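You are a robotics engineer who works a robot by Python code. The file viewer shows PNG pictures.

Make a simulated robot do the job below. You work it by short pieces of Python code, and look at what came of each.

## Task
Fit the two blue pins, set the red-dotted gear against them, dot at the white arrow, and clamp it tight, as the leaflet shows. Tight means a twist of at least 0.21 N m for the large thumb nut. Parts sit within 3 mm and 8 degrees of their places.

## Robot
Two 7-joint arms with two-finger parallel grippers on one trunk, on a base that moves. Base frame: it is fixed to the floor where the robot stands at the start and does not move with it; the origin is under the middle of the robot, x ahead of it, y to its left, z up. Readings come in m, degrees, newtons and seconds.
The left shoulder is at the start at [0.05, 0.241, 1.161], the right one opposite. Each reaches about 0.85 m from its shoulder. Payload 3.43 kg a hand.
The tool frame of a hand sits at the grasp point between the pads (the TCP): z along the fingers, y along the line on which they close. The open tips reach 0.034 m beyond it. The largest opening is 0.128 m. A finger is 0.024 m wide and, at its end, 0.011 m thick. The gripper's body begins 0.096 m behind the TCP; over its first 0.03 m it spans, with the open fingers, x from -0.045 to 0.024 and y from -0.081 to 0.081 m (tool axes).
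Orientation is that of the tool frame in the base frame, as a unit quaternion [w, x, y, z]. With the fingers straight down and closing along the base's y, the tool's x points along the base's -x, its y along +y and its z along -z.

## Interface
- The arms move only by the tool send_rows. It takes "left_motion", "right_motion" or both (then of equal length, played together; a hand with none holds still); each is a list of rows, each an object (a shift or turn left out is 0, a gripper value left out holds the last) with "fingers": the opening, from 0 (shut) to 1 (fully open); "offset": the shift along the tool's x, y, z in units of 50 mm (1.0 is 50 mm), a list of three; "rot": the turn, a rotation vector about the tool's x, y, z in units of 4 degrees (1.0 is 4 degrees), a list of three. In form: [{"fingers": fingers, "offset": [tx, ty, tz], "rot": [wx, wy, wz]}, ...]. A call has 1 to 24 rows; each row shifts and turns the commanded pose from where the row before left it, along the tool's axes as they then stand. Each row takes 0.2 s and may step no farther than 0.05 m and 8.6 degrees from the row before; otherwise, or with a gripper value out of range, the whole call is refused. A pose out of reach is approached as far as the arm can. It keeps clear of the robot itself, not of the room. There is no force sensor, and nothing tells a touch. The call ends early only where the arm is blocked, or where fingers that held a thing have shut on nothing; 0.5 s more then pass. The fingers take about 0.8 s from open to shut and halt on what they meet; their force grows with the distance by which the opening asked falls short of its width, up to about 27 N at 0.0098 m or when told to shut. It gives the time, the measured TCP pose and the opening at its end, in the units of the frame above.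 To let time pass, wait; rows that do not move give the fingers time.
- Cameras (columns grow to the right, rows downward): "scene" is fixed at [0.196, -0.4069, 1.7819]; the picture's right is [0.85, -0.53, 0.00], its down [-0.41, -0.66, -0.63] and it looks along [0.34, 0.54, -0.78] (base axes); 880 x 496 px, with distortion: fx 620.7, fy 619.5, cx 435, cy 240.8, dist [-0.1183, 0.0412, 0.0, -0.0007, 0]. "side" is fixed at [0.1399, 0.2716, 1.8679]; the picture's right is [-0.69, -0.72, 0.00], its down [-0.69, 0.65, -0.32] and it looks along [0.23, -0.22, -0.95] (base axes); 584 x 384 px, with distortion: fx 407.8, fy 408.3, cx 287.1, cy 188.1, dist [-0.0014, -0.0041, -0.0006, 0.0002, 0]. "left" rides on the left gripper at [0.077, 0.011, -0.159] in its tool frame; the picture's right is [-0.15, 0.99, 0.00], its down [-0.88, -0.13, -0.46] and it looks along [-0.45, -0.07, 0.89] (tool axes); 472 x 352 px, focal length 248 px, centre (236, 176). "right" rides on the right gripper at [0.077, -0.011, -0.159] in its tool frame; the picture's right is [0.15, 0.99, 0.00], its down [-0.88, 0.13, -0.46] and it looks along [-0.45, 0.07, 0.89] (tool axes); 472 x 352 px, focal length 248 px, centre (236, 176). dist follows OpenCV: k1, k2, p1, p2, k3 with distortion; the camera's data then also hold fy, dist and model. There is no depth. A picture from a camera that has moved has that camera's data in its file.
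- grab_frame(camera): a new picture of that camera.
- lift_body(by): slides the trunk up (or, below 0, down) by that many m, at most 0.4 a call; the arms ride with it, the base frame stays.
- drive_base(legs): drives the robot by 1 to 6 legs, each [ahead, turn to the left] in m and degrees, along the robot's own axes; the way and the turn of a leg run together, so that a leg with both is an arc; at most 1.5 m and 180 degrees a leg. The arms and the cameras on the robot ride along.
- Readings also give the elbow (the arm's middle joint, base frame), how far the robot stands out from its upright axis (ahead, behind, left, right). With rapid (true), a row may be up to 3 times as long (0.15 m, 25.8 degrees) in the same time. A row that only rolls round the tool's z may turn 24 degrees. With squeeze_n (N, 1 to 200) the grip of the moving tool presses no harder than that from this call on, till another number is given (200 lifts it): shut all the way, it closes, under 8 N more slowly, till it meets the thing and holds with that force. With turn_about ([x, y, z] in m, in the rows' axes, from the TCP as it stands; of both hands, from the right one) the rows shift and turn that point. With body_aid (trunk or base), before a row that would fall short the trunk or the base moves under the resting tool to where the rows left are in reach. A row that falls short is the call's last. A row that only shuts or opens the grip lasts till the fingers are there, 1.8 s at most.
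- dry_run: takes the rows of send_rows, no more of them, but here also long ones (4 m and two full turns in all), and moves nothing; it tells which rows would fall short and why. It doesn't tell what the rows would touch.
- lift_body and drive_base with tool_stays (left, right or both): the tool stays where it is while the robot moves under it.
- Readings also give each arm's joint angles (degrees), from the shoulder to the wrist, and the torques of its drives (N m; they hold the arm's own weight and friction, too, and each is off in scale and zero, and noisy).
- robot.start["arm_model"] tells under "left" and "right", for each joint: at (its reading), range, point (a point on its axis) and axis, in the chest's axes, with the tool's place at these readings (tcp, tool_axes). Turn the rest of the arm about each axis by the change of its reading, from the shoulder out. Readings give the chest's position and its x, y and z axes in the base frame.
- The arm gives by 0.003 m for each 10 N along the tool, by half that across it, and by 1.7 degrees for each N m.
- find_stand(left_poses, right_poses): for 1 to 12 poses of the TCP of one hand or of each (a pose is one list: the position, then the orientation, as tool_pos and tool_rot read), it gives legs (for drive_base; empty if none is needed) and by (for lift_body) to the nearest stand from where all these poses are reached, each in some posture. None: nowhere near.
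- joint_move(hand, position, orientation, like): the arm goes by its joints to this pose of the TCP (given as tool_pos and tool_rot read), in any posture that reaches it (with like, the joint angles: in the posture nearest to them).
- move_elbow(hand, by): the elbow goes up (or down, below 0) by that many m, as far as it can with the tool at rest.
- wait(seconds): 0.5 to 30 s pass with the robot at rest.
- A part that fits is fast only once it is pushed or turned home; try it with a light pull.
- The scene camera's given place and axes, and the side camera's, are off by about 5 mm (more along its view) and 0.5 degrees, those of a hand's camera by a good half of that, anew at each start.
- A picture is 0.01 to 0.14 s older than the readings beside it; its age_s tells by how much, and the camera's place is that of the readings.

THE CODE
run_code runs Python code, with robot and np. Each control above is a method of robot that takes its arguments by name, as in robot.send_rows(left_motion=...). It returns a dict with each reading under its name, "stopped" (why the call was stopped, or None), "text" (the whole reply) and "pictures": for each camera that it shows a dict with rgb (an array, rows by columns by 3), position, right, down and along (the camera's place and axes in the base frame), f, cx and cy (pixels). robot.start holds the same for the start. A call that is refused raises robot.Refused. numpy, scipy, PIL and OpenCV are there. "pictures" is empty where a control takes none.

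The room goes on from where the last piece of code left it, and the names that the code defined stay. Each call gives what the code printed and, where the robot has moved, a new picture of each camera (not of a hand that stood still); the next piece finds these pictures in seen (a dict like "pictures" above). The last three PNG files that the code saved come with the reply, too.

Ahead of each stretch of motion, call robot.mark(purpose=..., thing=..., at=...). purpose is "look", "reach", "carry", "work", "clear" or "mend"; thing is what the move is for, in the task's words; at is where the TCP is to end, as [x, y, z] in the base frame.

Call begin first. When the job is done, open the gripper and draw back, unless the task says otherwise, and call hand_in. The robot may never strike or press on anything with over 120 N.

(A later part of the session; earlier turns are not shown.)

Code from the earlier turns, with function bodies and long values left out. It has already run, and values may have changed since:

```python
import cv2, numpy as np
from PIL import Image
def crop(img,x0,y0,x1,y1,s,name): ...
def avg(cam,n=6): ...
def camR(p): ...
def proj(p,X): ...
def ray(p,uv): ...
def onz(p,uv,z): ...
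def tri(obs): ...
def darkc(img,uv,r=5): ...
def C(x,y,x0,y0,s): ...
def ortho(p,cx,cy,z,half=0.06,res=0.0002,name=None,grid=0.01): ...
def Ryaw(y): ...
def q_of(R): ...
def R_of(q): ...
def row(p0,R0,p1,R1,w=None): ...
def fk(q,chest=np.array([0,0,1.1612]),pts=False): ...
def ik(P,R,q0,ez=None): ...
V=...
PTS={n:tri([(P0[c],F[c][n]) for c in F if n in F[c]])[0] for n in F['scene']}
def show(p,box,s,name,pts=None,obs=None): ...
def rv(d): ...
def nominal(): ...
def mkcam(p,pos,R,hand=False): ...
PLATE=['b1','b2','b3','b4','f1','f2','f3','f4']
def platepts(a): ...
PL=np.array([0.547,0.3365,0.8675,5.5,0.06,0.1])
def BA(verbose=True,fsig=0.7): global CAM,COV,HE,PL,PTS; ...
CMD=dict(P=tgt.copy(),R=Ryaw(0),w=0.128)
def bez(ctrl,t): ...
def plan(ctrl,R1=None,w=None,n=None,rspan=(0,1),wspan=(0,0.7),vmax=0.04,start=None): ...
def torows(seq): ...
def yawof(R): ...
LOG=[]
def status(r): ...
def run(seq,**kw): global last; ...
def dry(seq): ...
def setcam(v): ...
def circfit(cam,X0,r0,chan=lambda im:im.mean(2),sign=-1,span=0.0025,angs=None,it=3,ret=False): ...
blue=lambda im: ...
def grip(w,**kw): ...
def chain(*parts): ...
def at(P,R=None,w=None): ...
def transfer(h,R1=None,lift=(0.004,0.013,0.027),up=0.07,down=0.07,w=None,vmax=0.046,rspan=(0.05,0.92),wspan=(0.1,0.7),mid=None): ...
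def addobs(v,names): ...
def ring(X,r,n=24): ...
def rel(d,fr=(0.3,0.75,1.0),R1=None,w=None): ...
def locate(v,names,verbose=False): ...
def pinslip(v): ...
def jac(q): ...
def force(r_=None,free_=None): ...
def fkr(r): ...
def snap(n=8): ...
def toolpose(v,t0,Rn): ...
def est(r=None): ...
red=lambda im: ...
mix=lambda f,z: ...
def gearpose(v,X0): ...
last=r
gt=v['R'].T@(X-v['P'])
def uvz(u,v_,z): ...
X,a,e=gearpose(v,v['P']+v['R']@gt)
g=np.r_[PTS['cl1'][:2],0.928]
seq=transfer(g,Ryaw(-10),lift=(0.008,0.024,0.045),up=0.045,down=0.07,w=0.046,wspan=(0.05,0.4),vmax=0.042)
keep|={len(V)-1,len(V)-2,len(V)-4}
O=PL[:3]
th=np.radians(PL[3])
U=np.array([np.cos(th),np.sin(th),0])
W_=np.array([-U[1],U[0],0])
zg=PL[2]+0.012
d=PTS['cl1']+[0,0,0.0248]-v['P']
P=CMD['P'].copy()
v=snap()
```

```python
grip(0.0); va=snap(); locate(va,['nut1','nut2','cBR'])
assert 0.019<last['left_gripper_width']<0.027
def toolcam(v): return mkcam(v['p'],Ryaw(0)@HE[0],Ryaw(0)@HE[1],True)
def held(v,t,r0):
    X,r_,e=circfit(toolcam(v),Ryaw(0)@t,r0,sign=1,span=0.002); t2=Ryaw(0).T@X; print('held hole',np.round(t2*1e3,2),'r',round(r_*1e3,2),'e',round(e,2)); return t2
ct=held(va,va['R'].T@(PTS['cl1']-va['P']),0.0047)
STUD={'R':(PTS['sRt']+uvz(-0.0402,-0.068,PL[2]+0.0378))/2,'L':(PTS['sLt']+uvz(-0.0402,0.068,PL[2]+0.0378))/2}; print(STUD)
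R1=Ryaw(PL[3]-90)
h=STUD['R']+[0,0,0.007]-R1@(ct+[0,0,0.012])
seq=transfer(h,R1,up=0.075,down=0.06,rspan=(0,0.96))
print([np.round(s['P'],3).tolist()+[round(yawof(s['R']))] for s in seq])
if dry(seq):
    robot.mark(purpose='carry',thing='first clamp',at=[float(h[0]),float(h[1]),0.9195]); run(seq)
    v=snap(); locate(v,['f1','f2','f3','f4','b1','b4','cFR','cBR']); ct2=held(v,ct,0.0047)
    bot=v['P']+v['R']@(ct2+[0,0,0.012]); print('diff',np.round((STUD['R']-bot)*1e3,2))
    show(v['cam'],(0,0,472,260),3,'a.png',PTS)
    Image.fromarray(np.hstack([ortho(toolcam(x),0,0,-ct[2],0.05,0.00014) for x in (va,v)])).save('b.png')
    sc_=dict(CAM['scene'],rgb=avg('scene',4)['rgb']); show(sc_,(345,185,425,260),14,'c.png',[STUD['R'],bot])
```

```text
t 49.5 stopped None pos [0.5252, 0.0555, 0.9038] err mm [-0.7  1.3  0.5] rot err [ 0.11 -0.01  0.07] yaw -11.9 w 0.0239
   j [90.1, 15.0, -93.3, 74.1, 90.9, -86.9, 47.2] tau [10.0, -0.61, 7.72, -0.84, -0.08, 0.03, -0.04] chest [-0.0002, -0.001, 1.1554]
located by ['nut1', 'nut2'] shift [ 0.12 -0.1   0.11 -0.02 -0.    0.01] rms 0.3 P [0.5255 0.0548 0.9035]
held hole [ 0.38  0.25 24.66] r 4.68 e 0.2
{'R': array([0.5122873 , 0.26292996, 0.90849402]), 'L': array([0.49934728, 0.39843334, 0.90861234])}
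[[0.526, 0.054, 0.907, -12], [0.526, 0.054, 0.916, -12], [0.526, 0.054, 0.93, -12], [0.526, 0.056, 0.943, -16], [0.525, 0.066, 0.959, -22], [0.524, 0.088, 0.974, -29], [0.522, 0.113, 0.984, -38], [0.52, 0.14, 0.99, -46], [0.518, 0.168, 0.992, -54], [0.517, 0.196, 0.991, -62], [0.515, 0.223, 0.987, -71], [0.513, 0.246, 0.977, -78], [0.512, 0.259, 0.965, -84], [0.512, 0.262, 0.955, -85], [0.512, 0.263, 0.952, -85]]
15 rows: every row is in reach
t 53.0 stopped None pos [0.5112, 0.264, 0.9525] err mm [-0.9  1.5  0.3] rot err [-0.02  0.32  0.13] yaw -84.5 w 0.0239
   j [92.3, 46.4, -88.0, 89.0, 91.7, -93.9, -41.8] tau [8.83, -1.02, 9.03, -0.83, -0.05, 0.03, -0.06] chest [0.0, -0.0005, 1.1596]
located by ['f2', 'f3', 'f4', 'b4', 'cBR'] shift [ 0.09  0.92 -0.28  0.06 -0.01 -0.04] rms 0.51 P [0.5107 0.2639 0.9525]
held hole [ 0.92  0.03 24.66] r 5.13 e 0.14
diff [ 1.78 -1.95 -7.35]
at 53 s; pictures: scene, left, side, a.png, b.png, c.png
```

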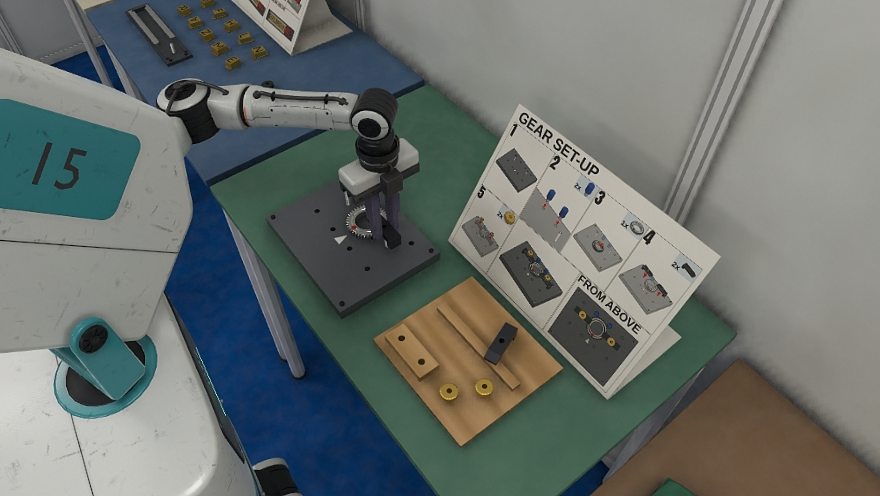

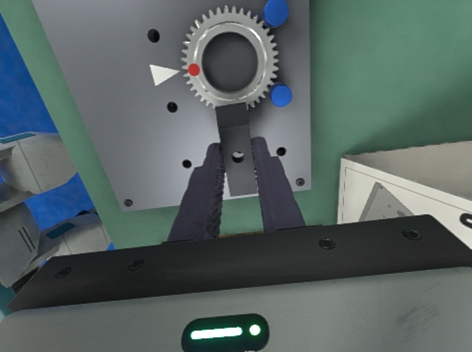

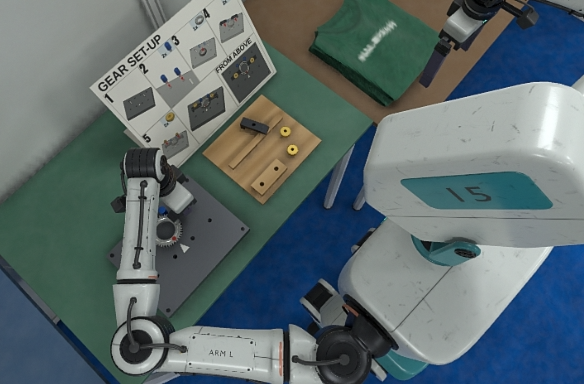

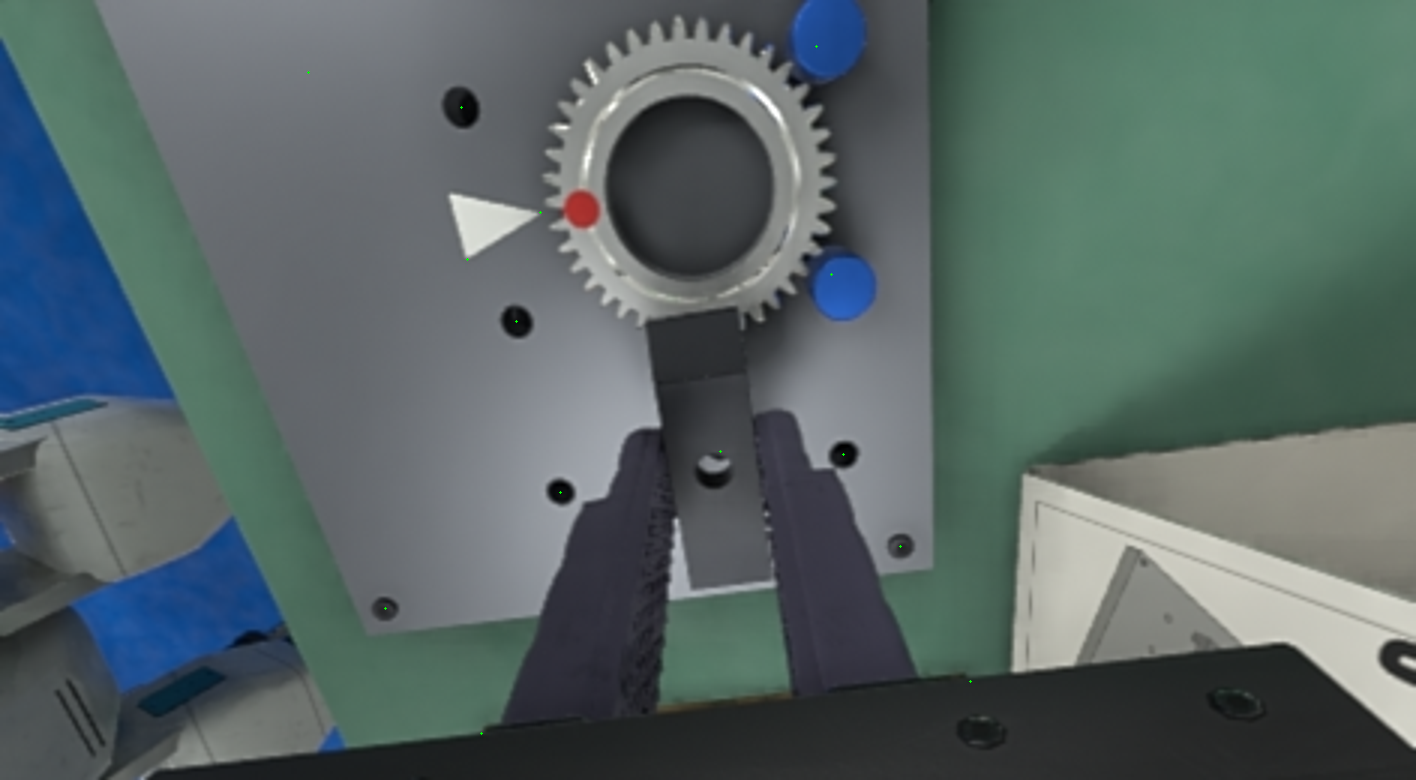

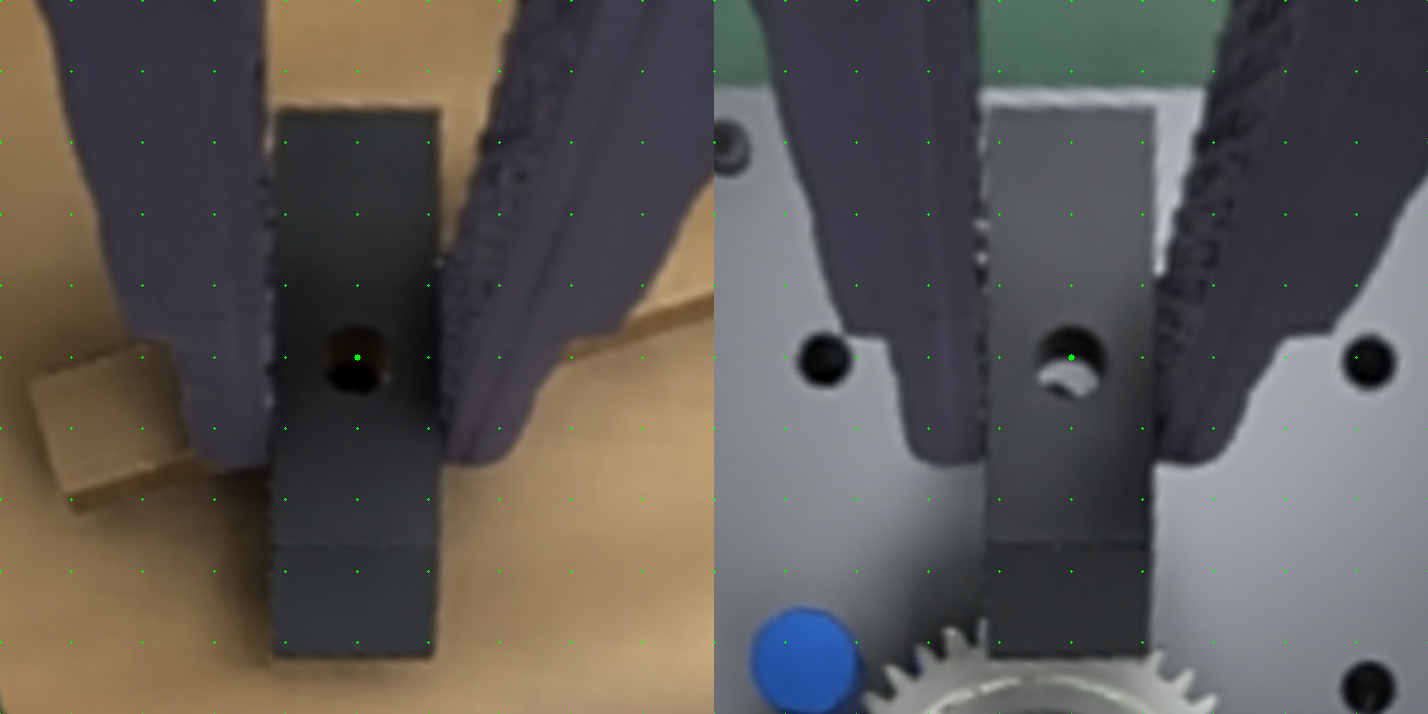

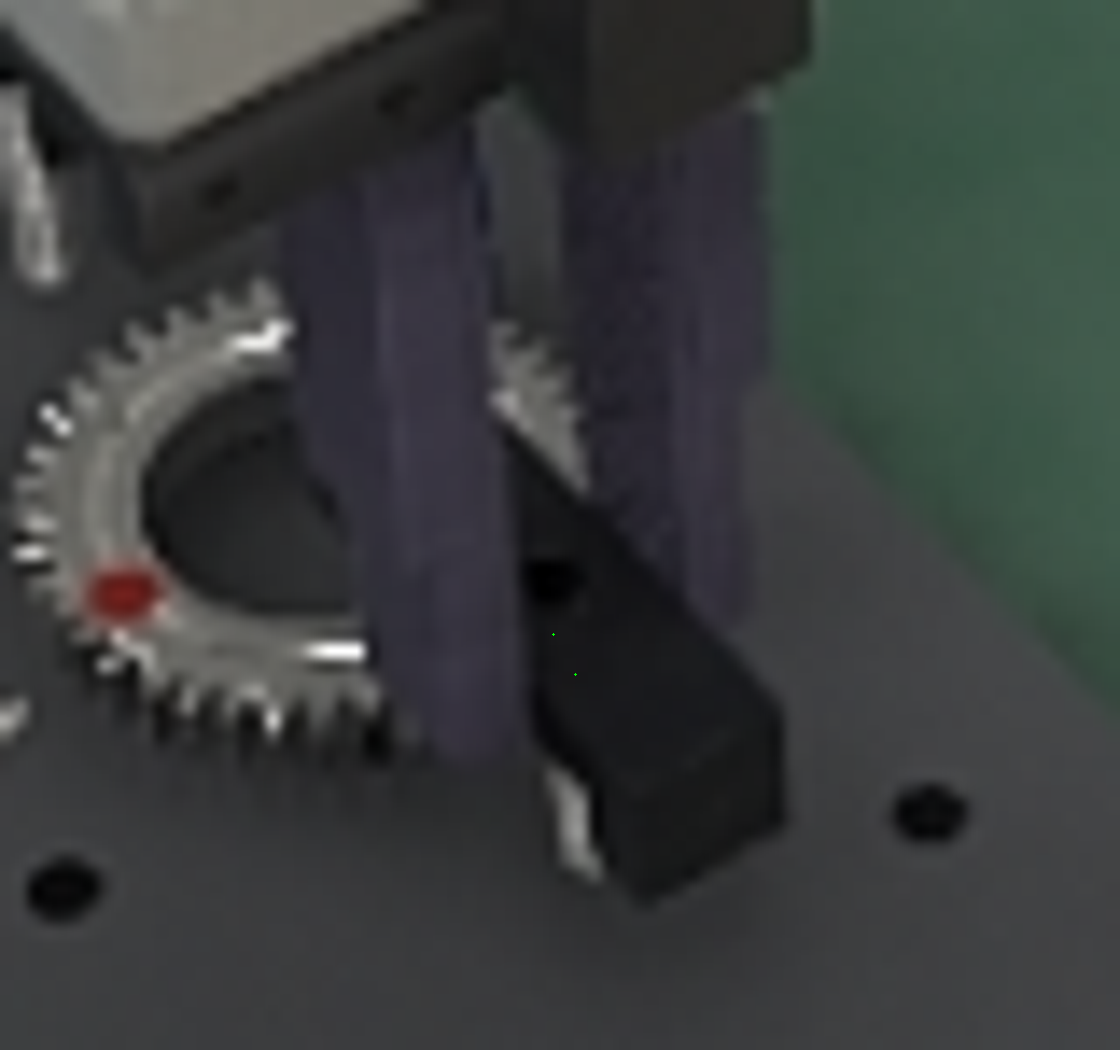

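```python
keep|={len(V)-1,len(V)-3}; V[-2]['obs_old']=V[-2]['obs']
BA(False); print(np.round(HE[0],4),np.round(PL,4))
def frame():
    global O,U,W_,zg,STUD
    O=PL[:3]; th=np.radians(PL[3]); U=np.array([np.cos(th),np.sin(th),0]); W_=np.array([-U[1],U[0],0]); zg=PL[2]+0.012
    STUD={'R':(PTS['sRt']+uvz(-0.0402,-0.068,PL[2]+0.0378))/2,'L':(PTS['sLt']+uvz(-0.0402,0.068,PL[2]+0.0378))/2}
frame()
ct=held(va,va['R'].T@(PTS['cl1']-va['P']),0.0047); ct[1]-=0.00015
v=V[-1]; d=STUD['R']-(v['P']+v['R']@(ct+[0,0,0.012])); print('diff',np.round(d*1e3,2))
P=CMD['P'].copy(); d[2]+=0.002
run([at(P+d*[.7,.7,.45]),at(P+d)])
v=snap(); locate(v,['f2','f3','f4','b4','cFR','cBR'])
bot=v['P']+v['R']@(ct+[0,0,0.012]); print('diff',np.round((STUD['R']-bot)*1e3,2))
Image.fromarray(np.hstack([show(x['cam'],(224,142,252,170),25,None,ring(STUD['R'],.0031)+ring(x['P']+x['R']@ct,.0048)) for x in V[-2:]])).save('a.png')
```

```text
[ 0.0774  0.0101 -0.1591] [0.5455 0.3342 0.8715 5.3677 0.06   0.1   ]
held hole [ 0.81  0.   24.  ] r 4.67 e 0.2
diff [ 1.63 -1.48 -7.43]
t 53.6 stopped None pos [0.5115, 0.2617, 0.9457] err mm [-2.2  0.7 -1. ] rot err [-0.02  0.32  0.13] yaw -84.5 w 0.0239
   j [91.6, 46.0, -88.2, 88.7, 91.3, -93.2, -41.7] tau [9.33, -0.6, 8.71, -0.52, -0.14, 0.08, 0.0] chest [0.0001, -0.0005, 1.1596]
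located by ['f2', 'f3', 'f4', 'b4', 'cBR'] shift [ 0.39  0.18 -0.02  0.01 -0.03 -0.  ] rms 0.38 P [0.5119 0.2612 0.9459]
diff [ 0.29  0.62 -0.78]
at 54 s; pictures: scene, left, side, a.png
```

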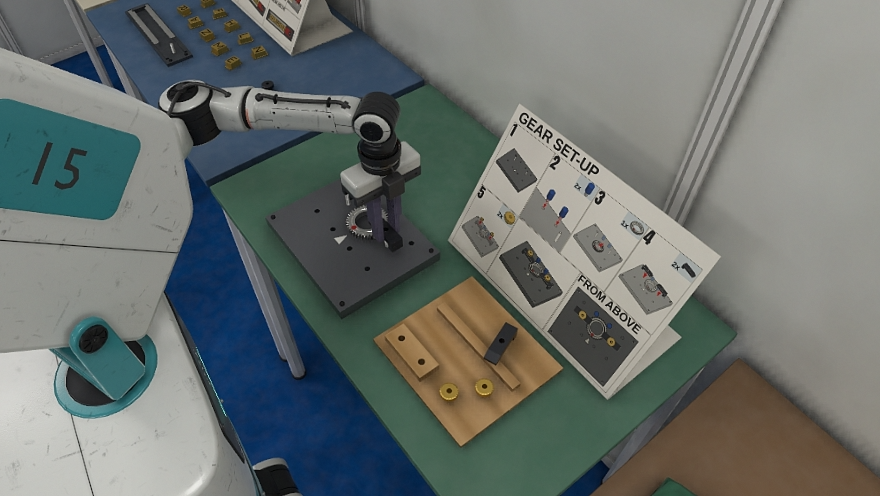

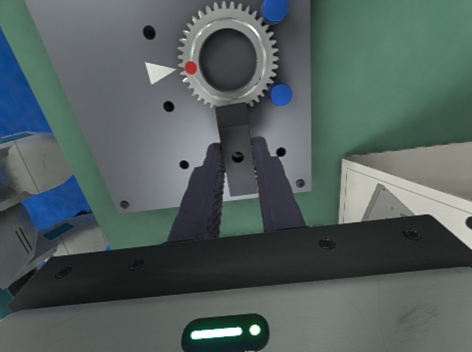

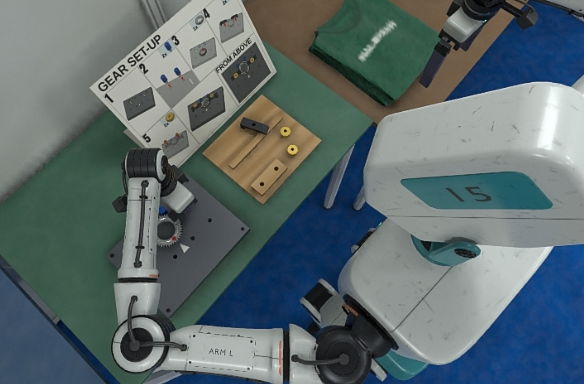

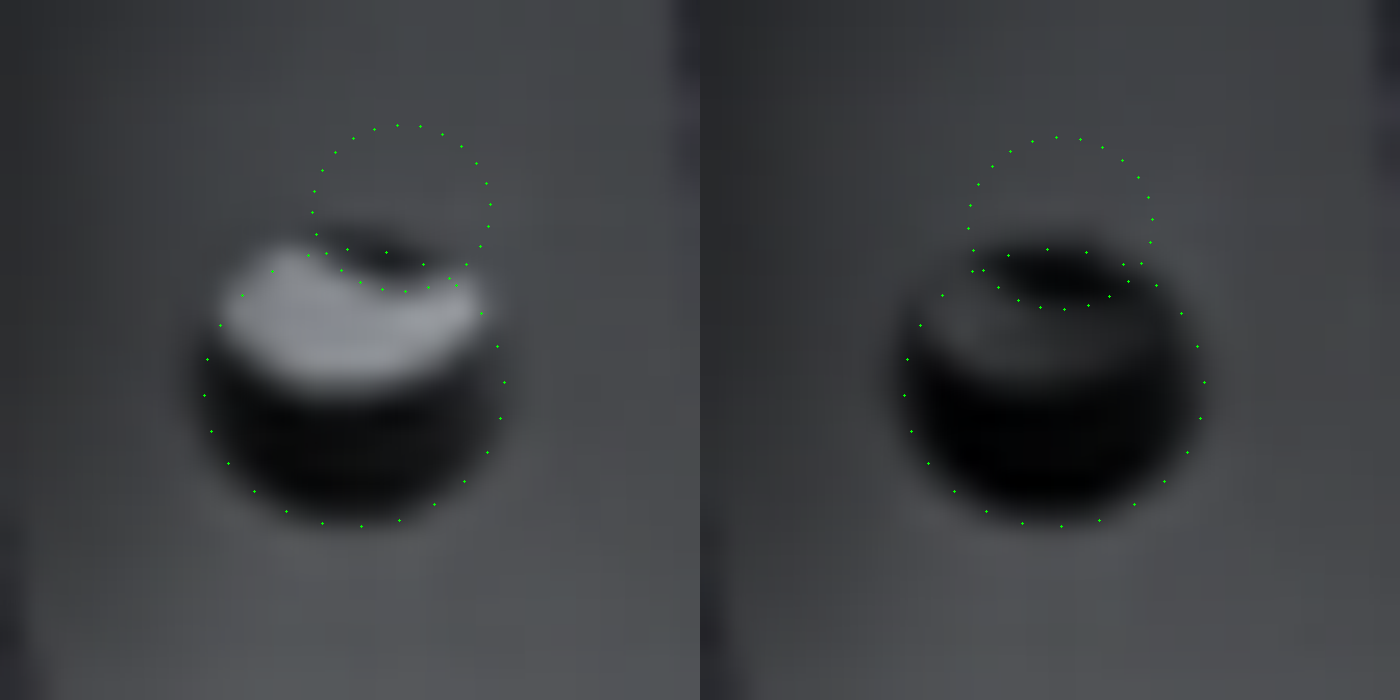

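```python
P=CMD['P'].copy(); free=np.mean([LOG[i][0]['left_joint torques'] for i in (-1,-2)],0)
run([at(P+[0.0003,0.0004,-0.0007]),at(P+[0.0003,0.0004,-0.003]),at(P+[0.0003,0.0004,-0.0055])]); force()
v=snap(); locate(v,['f2','f3','f4','b4','cFR','cBR'])
bot=v['P']+v['R']@(ct+[0,0,0.012]); d=STUD['R']-bot; print('diff',np.round(d*1e3,2))
if d[2]>0.003:
    P=CMD['P'].copy(); dz=zg-bot[2]-0.001
    run([at(P+[d[0]*.7,d[1]*.7,dz*f]) for f in (0.2,0.5,0.78,0.93,1)]); force()
    v=snap(); locate(v,['f2','f3','f4','b4','cFR','cBR'])
    bot=v['P']+v['R']@(ct+[0,0,0.012]); print('diff',np.round((STUD['R']-bot)*1e3,2),'underside over gear',(bot[2]-zg)*1e3)
show(v['cam'],(0,0,472,260),3,'a.png',PTS)
Image.fromarray(np.hstack([ortho(toolcam(x),0,0,-ct[2],0.05,0.00014) for x in (va,v)])).save('b.png')
```

```text
t 54.5 stopped None pos [0.5134, 0.2623, 0.9416] err mm [-0.6  0.9  0.4] rot err [-0.02  0.32  0.13] yaw -84.5 w 0.0239
   j [91.0, 45.9, -88.3, 88.4, 90.9, -92.7, -41.9] tau [9.06, -0.68, 8.99, -0.87, -0.12, 0.01, 0.03] chest [0.0, -0.0005, 1.1596]
   F [ 0.  -0.2 -0.2]
located by ['f2', 'f3', 'f4', 'b4', 'cBR'] shift [ 0.3  -0.05 -0.39 -0.02 -0.05 -0.06] rms 0.43 P [0.5133 0.2614 0.941 ]
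diff [-1.04  0.47  4.18]
t 55.7 stopped None pos [0.5125, 0.2618, 0.9201] err mm [-0.8  0.   1.4] rot err [0.15 0.17 0.13] yaw -84.5 w 0.0239
   j [88.8, 46.0, -88.8, 88.6, 89.3, -90.5, -41.8] tau [7.86, -0.34, 8.28, -0.87, -0.28, 0.15, -0.09] chest [-0.0002, -0.0007, 1.1597]
   F [-0.7 -0.3  2.6]
located by ['f2', 'f3', 'f4'] shift [ 0.39  0.02 -0.05 -0.02 -0.02 -0.04] rms 0.33 P [0.5129 0.2613 0.9203]
diff [-0.78  0.57 24.85] underside over gear 0.8359023738205851
at 56 s; pictures: scene, left, side, a.png, b.png
```

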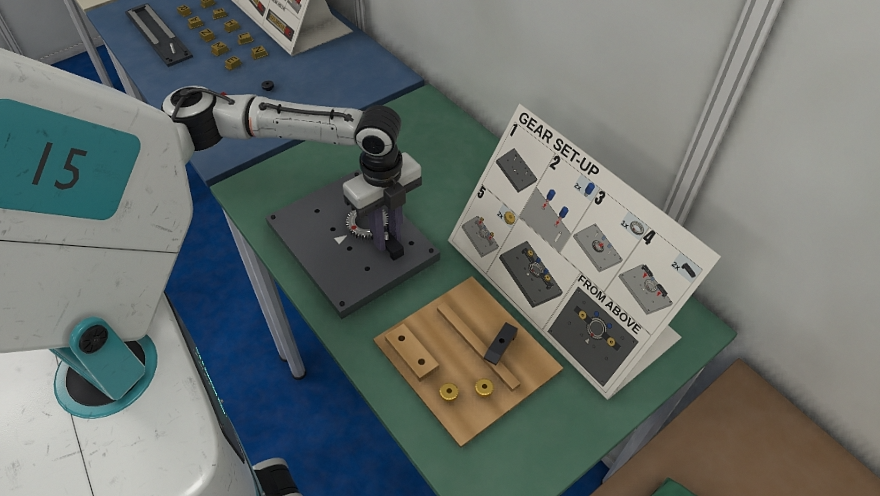

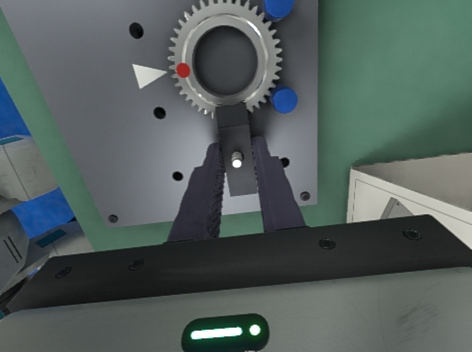

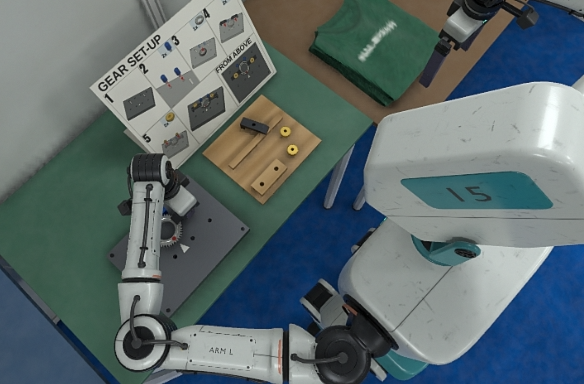

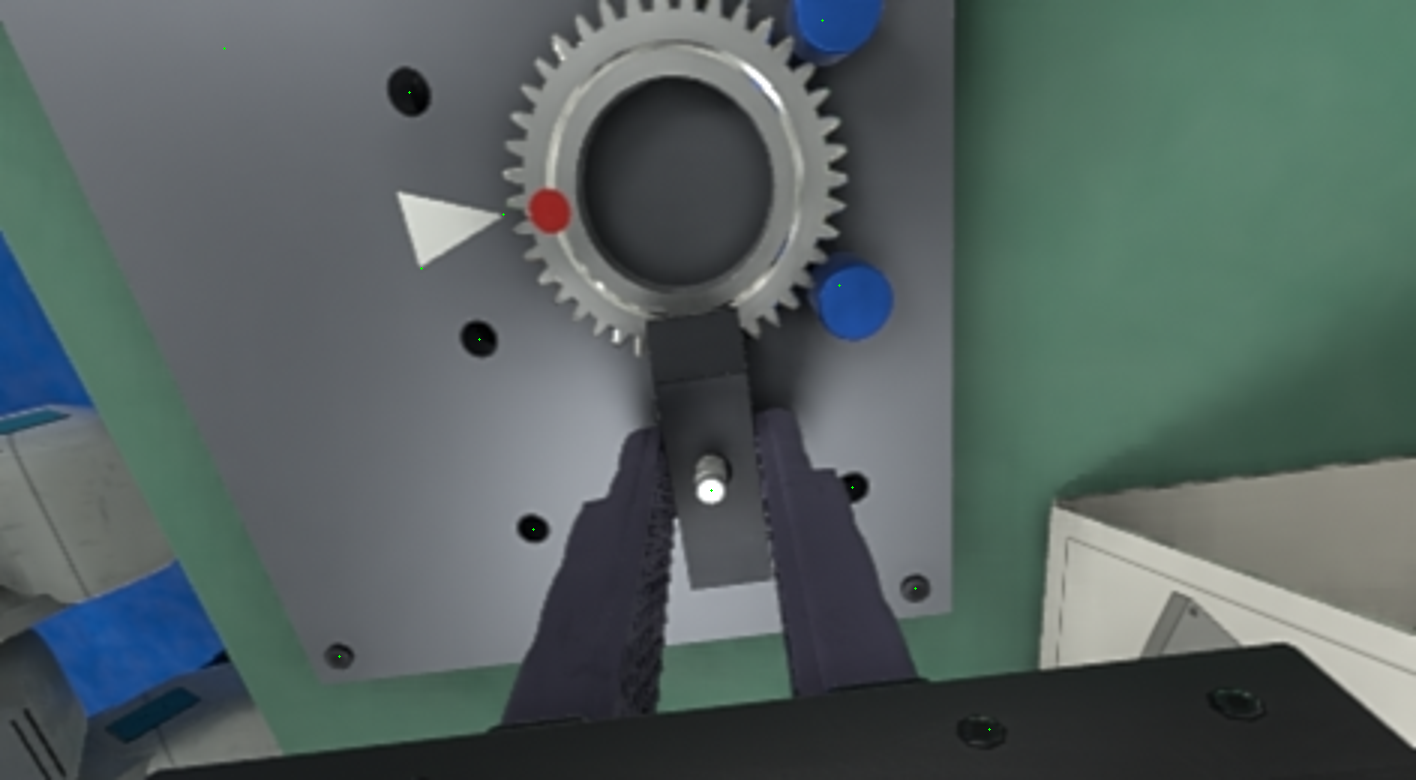

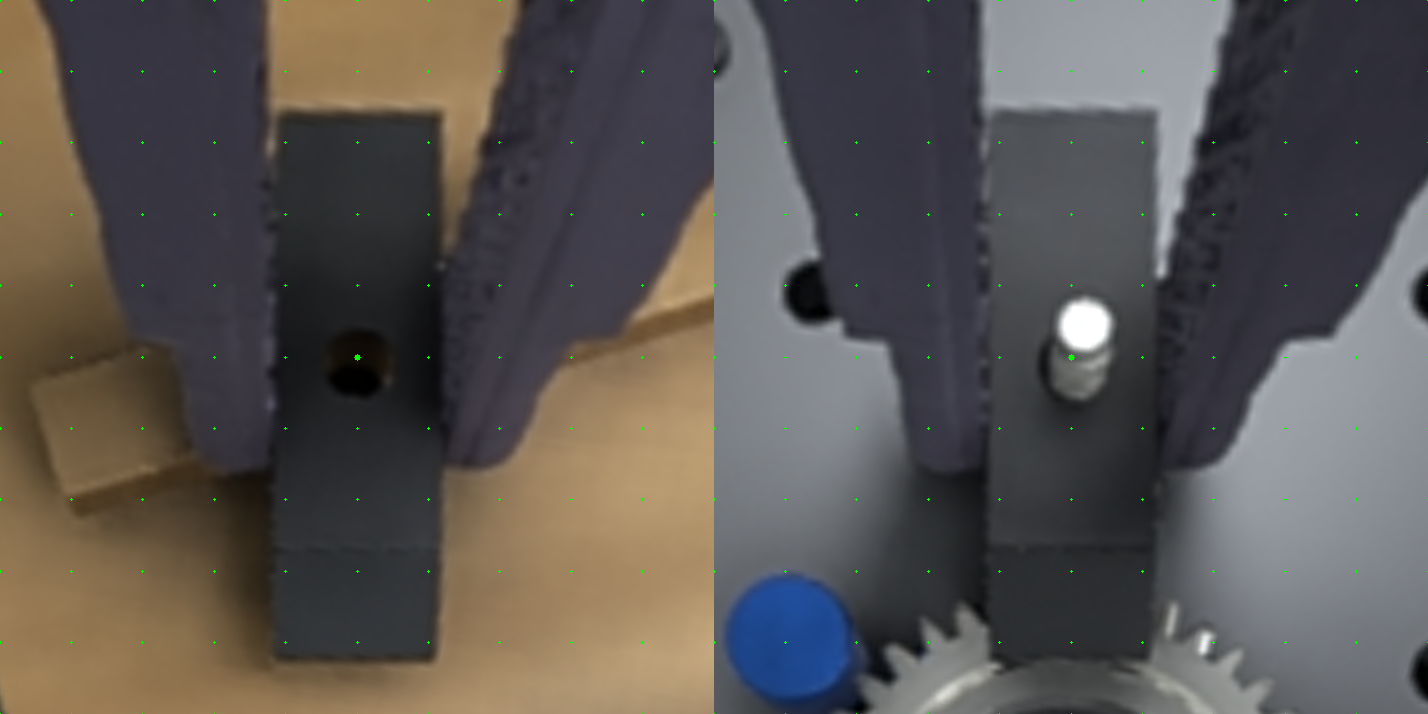

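```python
P=CMD['P'].copy()
robot.mark(purpose='clear',thing='first clamp',at=[float(P[0]),float(P[1]),0.95])
grip(0.042)
assert last['left_gripper_width']>0.036
g=np.r_[PTS['cl2'][:2],0.926]
seq=transfer(g,Ryaw(25.3),lift=(0.008,0.024),up=0.06,down=0.07,rspan=(0.0,0.92))
print([np.round(s['P'],3).tolist()+[round(yawof(s['R']))] for s in seq])
if dry(seq):
    robot.mark(purpose='reach',thing='second clamp',at=[float(g[0]),float(g[1]),0.903]); run(seq)
    v=snap(); locate(v,['nut1','nut2','cl2'])
    show(v['cam'],(0,0,472,260),3,'a.png',PTS); print(np.round(v['R'].T@(PTS['cl2']-v['P'])*1e3,2)); ortho(toolcam(v),0,0,PTS['cl2'][2]-v['P'][2],0.05,0.0001,'b.png')
```

```text
t 56.5 stopped None pos [0.5131, 0.2622, 0.9204] err mm [-0.2  0.4  1.7] rot err [0.15 0.17 0.13] yaw -84.5 w 0.0415
   j [88.7, 46.0, -88.8, 88.6, 89.2, -90.4, -41.8] tau [8.44, -0.4, 8.49, -0.93, -0.12, -0.04, -0.05] chest [-0.0001, -0.0006, 1.1596]
[[0.513, 0.262, 0.927, -85], [0.513, 0.262, 0.943, -85], [0.514, 0.259, 0.952, -81], [0.516, 0.249, 0.962, -76], [0.519, 0.231, 0.971, -68], [0.524, 0.211, 0.977, -60], [0.528, 0.19, 0.98, -52], [0.532, 0.169, 0.982, -44], [0.536, 0.148, 0.983, -36], [0.541, 0.127, 0.983, -29], [0.545, 0.106, 0.982, -21], [0.549, 0.085, 0.98, -13], [0.553, 0.064, 0.977, -5], [0.557, 0.044, 0.973, 3], [0.561, 0.024, 0.967, 11], [0.565, 0.004, 0.958, 19], [0.568, -0.011, 0.947, 25], [0.57, -0.019, 0.936, 25], [0.57, -0.021, 0.929, 25], [0.571, -0.021, 0.926, 25]]
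20 rows: every row is in reach
t 61.0 stopped None pos [0.5692, -0.0224, 0.9251] err mm [-1.3 -1.  -0.9] rot err [-0.03  0.11 -0.23] yaw 25.1 w 0.0415
   j [90.9, -6.0, -91.0, 42.5, 91.5, -90.0, 73.6] tau [10.37, 0.51, 5.64, -0.75, -0.09, 0.02, -0.01] chest [0.0007, -0.0003, 1.1574]
located by ['nut2', 'cl2'] shift [-0.24 -0.27  0.02 -0.01  0.01 -0.01] rms 0.46 P [ 0.5689 -0.0228  0.9256]
[-2.21  0.52 46.05]
at 61 s; pictures: scene, left, side, a.png, b.png
```

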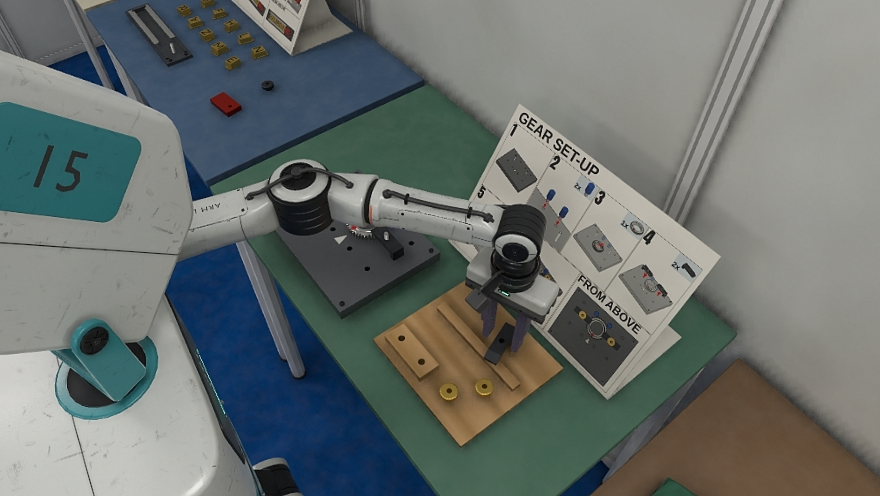

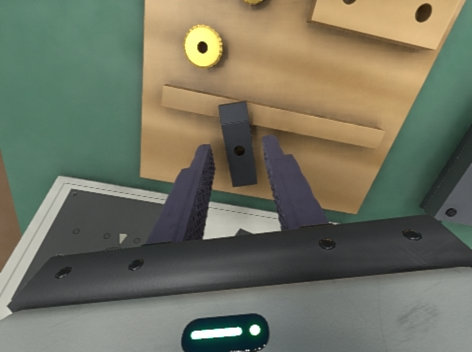

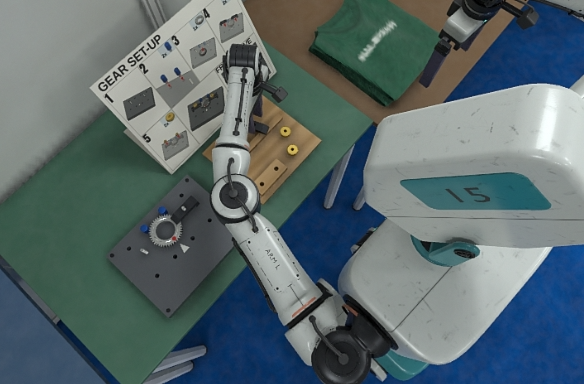

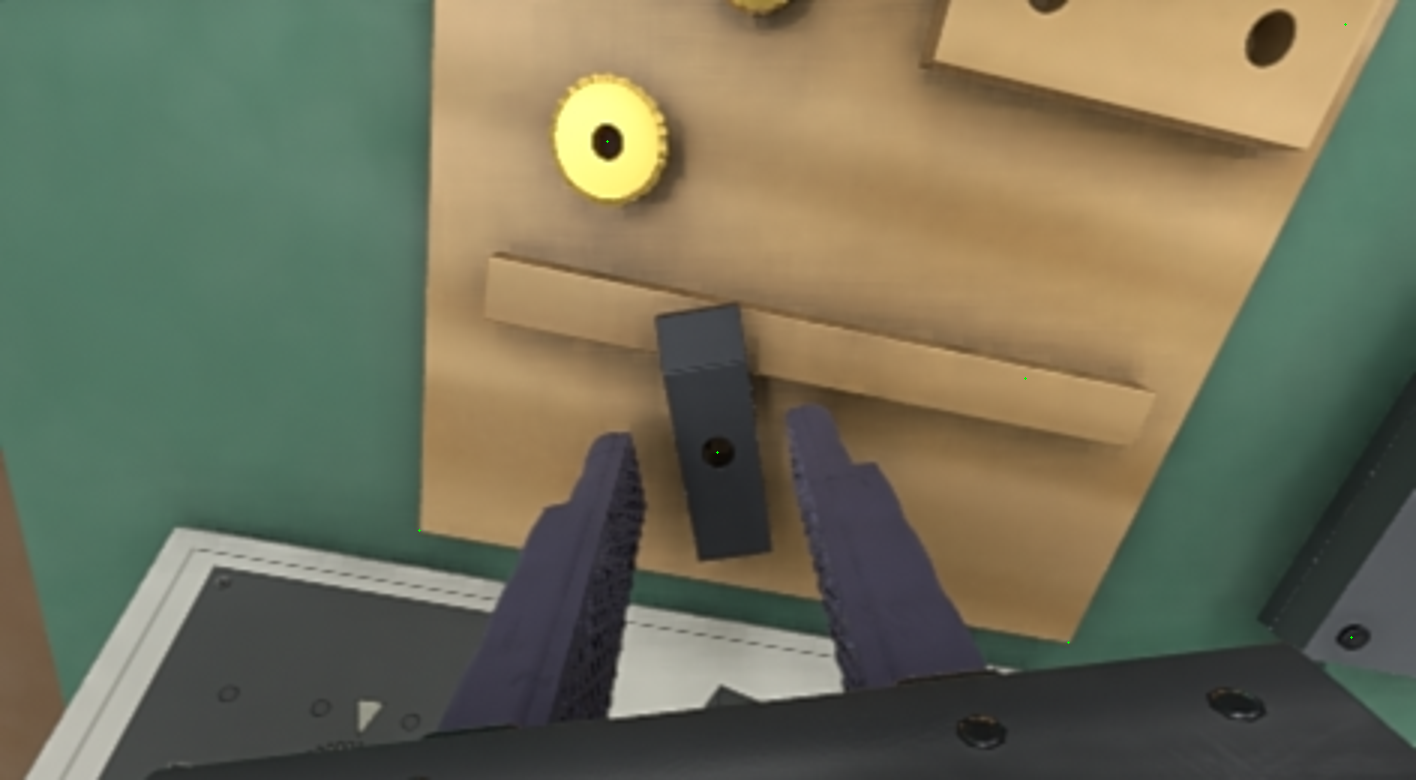

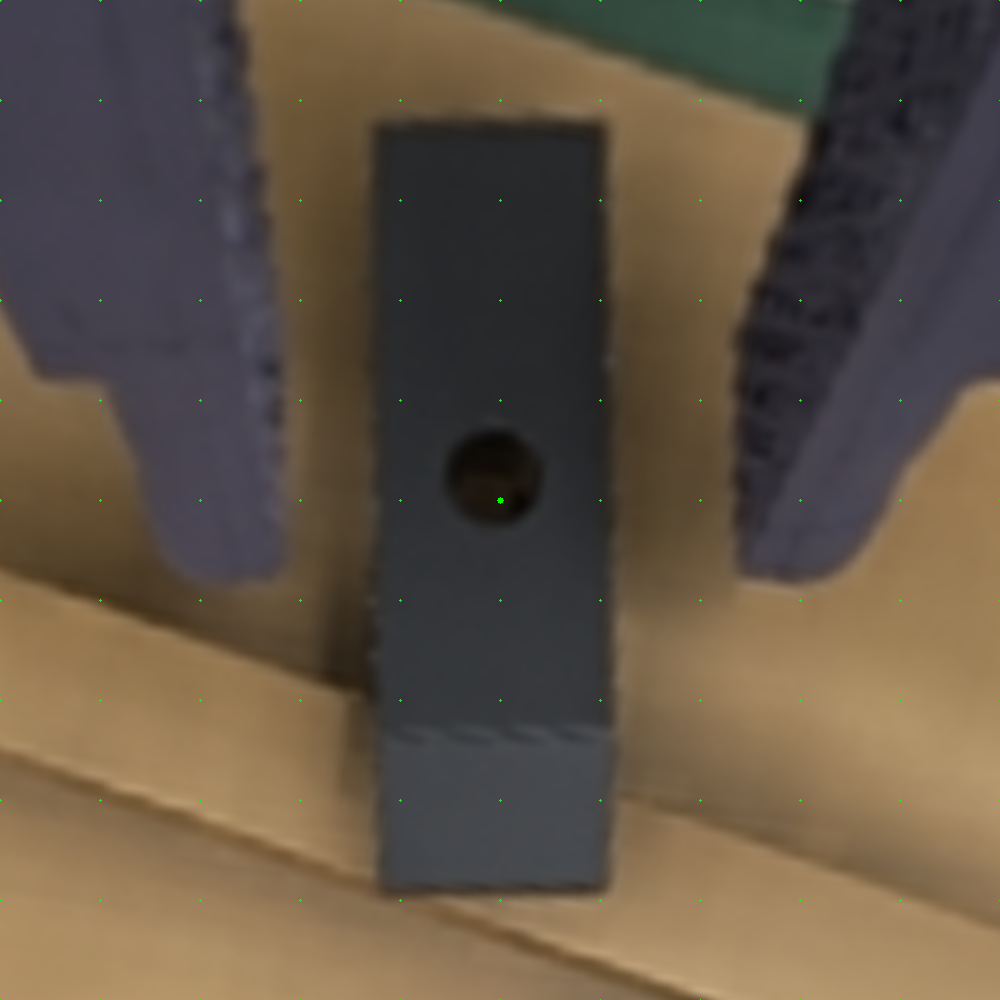

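```python
v=V[-1]; d=PTS['cl2']+[0,0,0.024]-v['P']; P=CMD['P'].copy()
run([at(P+d*f,Ryaw(25.3+0.4*f)) for f in (0.25,0.6,0.88,1)])
grip(0.0); va=snap(); locate(va,['nut2','cBR'])
assert 0.019<last['left_gripper_width']<0.027
ct=held(va,va['R'].T@(PTS['cl2']-va['P']),0.0048)
R1=Ryaw(PL[3]+90)
h=STUD['L']+[0,0,0.006]-R1@(ct+[0,0,0.012])
seq=transfer(h,R1,up=0.08,down=0.085,rspan=(0,0.92))
print([np.round(s['P'],3).tolist()+[round(yawof(s['R']))] for s in seq])
if dry(seq):
    robot.mark(purpose='carry',thing='second clamp',at=[float(h[0]),float(h[1]),0.9195]); run(seq)
    v=snap(); locate(v,['f1','f2','f3','b1','cFL','cBL']); ct2=held(v,ct,0.0048)
    bot=v['P']+v['R']@(ct+[0,0,0.012]); print('diff',np.round((STUD['L']-bot)*1e3,2))
    show(v['cam'],(0,0,472,260),3,'a.png',PTS)
    Image.fromarray(np.hstack([ortho(toolcam(x),0,0,-ct[2],0.05,0.00014) for x in (va,v)])).save('b.png')
    show(v['cam'],(224,142,252,170),25,'c.png',ring(STUD['L'],.0031)+ring(v['P']+v['R']@ct,.0048))
```

```text
t 62.3 stopped None pos [0.5725, -0.019, 0.9045] err mm [0.3 1.  0.6] rot err [-0.11 -0.03 -0.16] yaw 25.5 w 0.0415
   j [88.7, -5.9, -91.4, 41.8, 90.2, -88.2, 73.3] tau [10.4, 0.06, 5.26, -0.29, -0.09, 0.12, 0.01] chest [0.0007, -0.0004, 1.1574]
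t 63.2 stopped None pos [0.5719, -0.0195, 0.9046] err mm [-0.3  0.5  0.7] rot err [-0.11 -0.03 -0.16] yaw 25.5 w 0.024
   j [88.7, -6.0, -91.4, 41.9, 90.1, -88.2, 73.5] tau [10.63, -0.34, 5.12, -0.66, -0.1, -0.07, 0.01] chest [0.0007, -0.0003, 1.1574]
located by ['nut2'] shift [-0.55  0.07 -0.02  0.    0.02 -0.03] rms 0.82 P [ 0.5711 -0.0203  0.9044]
held hole [ 0.67 -0.09 24.86] r 4.7 e 0.12
[[0.572, -0.02, 0.908, 26], [0.572, -0.02, 0.917, 26], [0.572, -0.02, 0.931, 26], [0.571, -0.013, 0.948, 29], [0.567, 0.01, 0.966, 34], [0.561, 0.046, 0.98, 40], [0.554, 0.086, 0.99, 47], [0.546, 0.127, 0.997, 54], [0.539, 0.168, 1.002, 60], [0.532, 0.21, 1.004, 67], [0.525, 0.251, 1.004, 74], [0.517, 0.292, 1.002, 81], [0.51, 0.333, 0.996, 88], [0.504, 0.369, 0.985, 94], [0.5, 0.391, 0.971, 95], [0.499, 0.398, 0.957, 95], [0.499, 0.399, 0.952, 95]]
17 rows: every row is in reach
t 66.9 stopped None pos [0.498, 0.4, 0.9529] err mm [-0.7  1.2  0.8] rot err [ 0.    0.   -0.02] yaw 95.4 w 0.024
   j [97.0, 61.0, -93.6, 85.2, 93.2, -92.8, 119.5] tau [8.09, -0.79, 8.9, -0.51, -0.12, 0.06, 0.04] chest [0.0002, 0.0011, 1.1538]
located by ['f1', 'f2', 'f3', 'cFL'] shift [-0.01 -1.1  -0.13 -0.09 -0.01  0.04] rms 0.53 P [0.4974 0.398  0.9525]
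held hole [ 0.7   0.1  24.86] r 4.9 e 0.15
diff [ 1.34  0.94 -6.35]
at 67 s; pictures: scene, left, side, a.png, b.png, c.png
```

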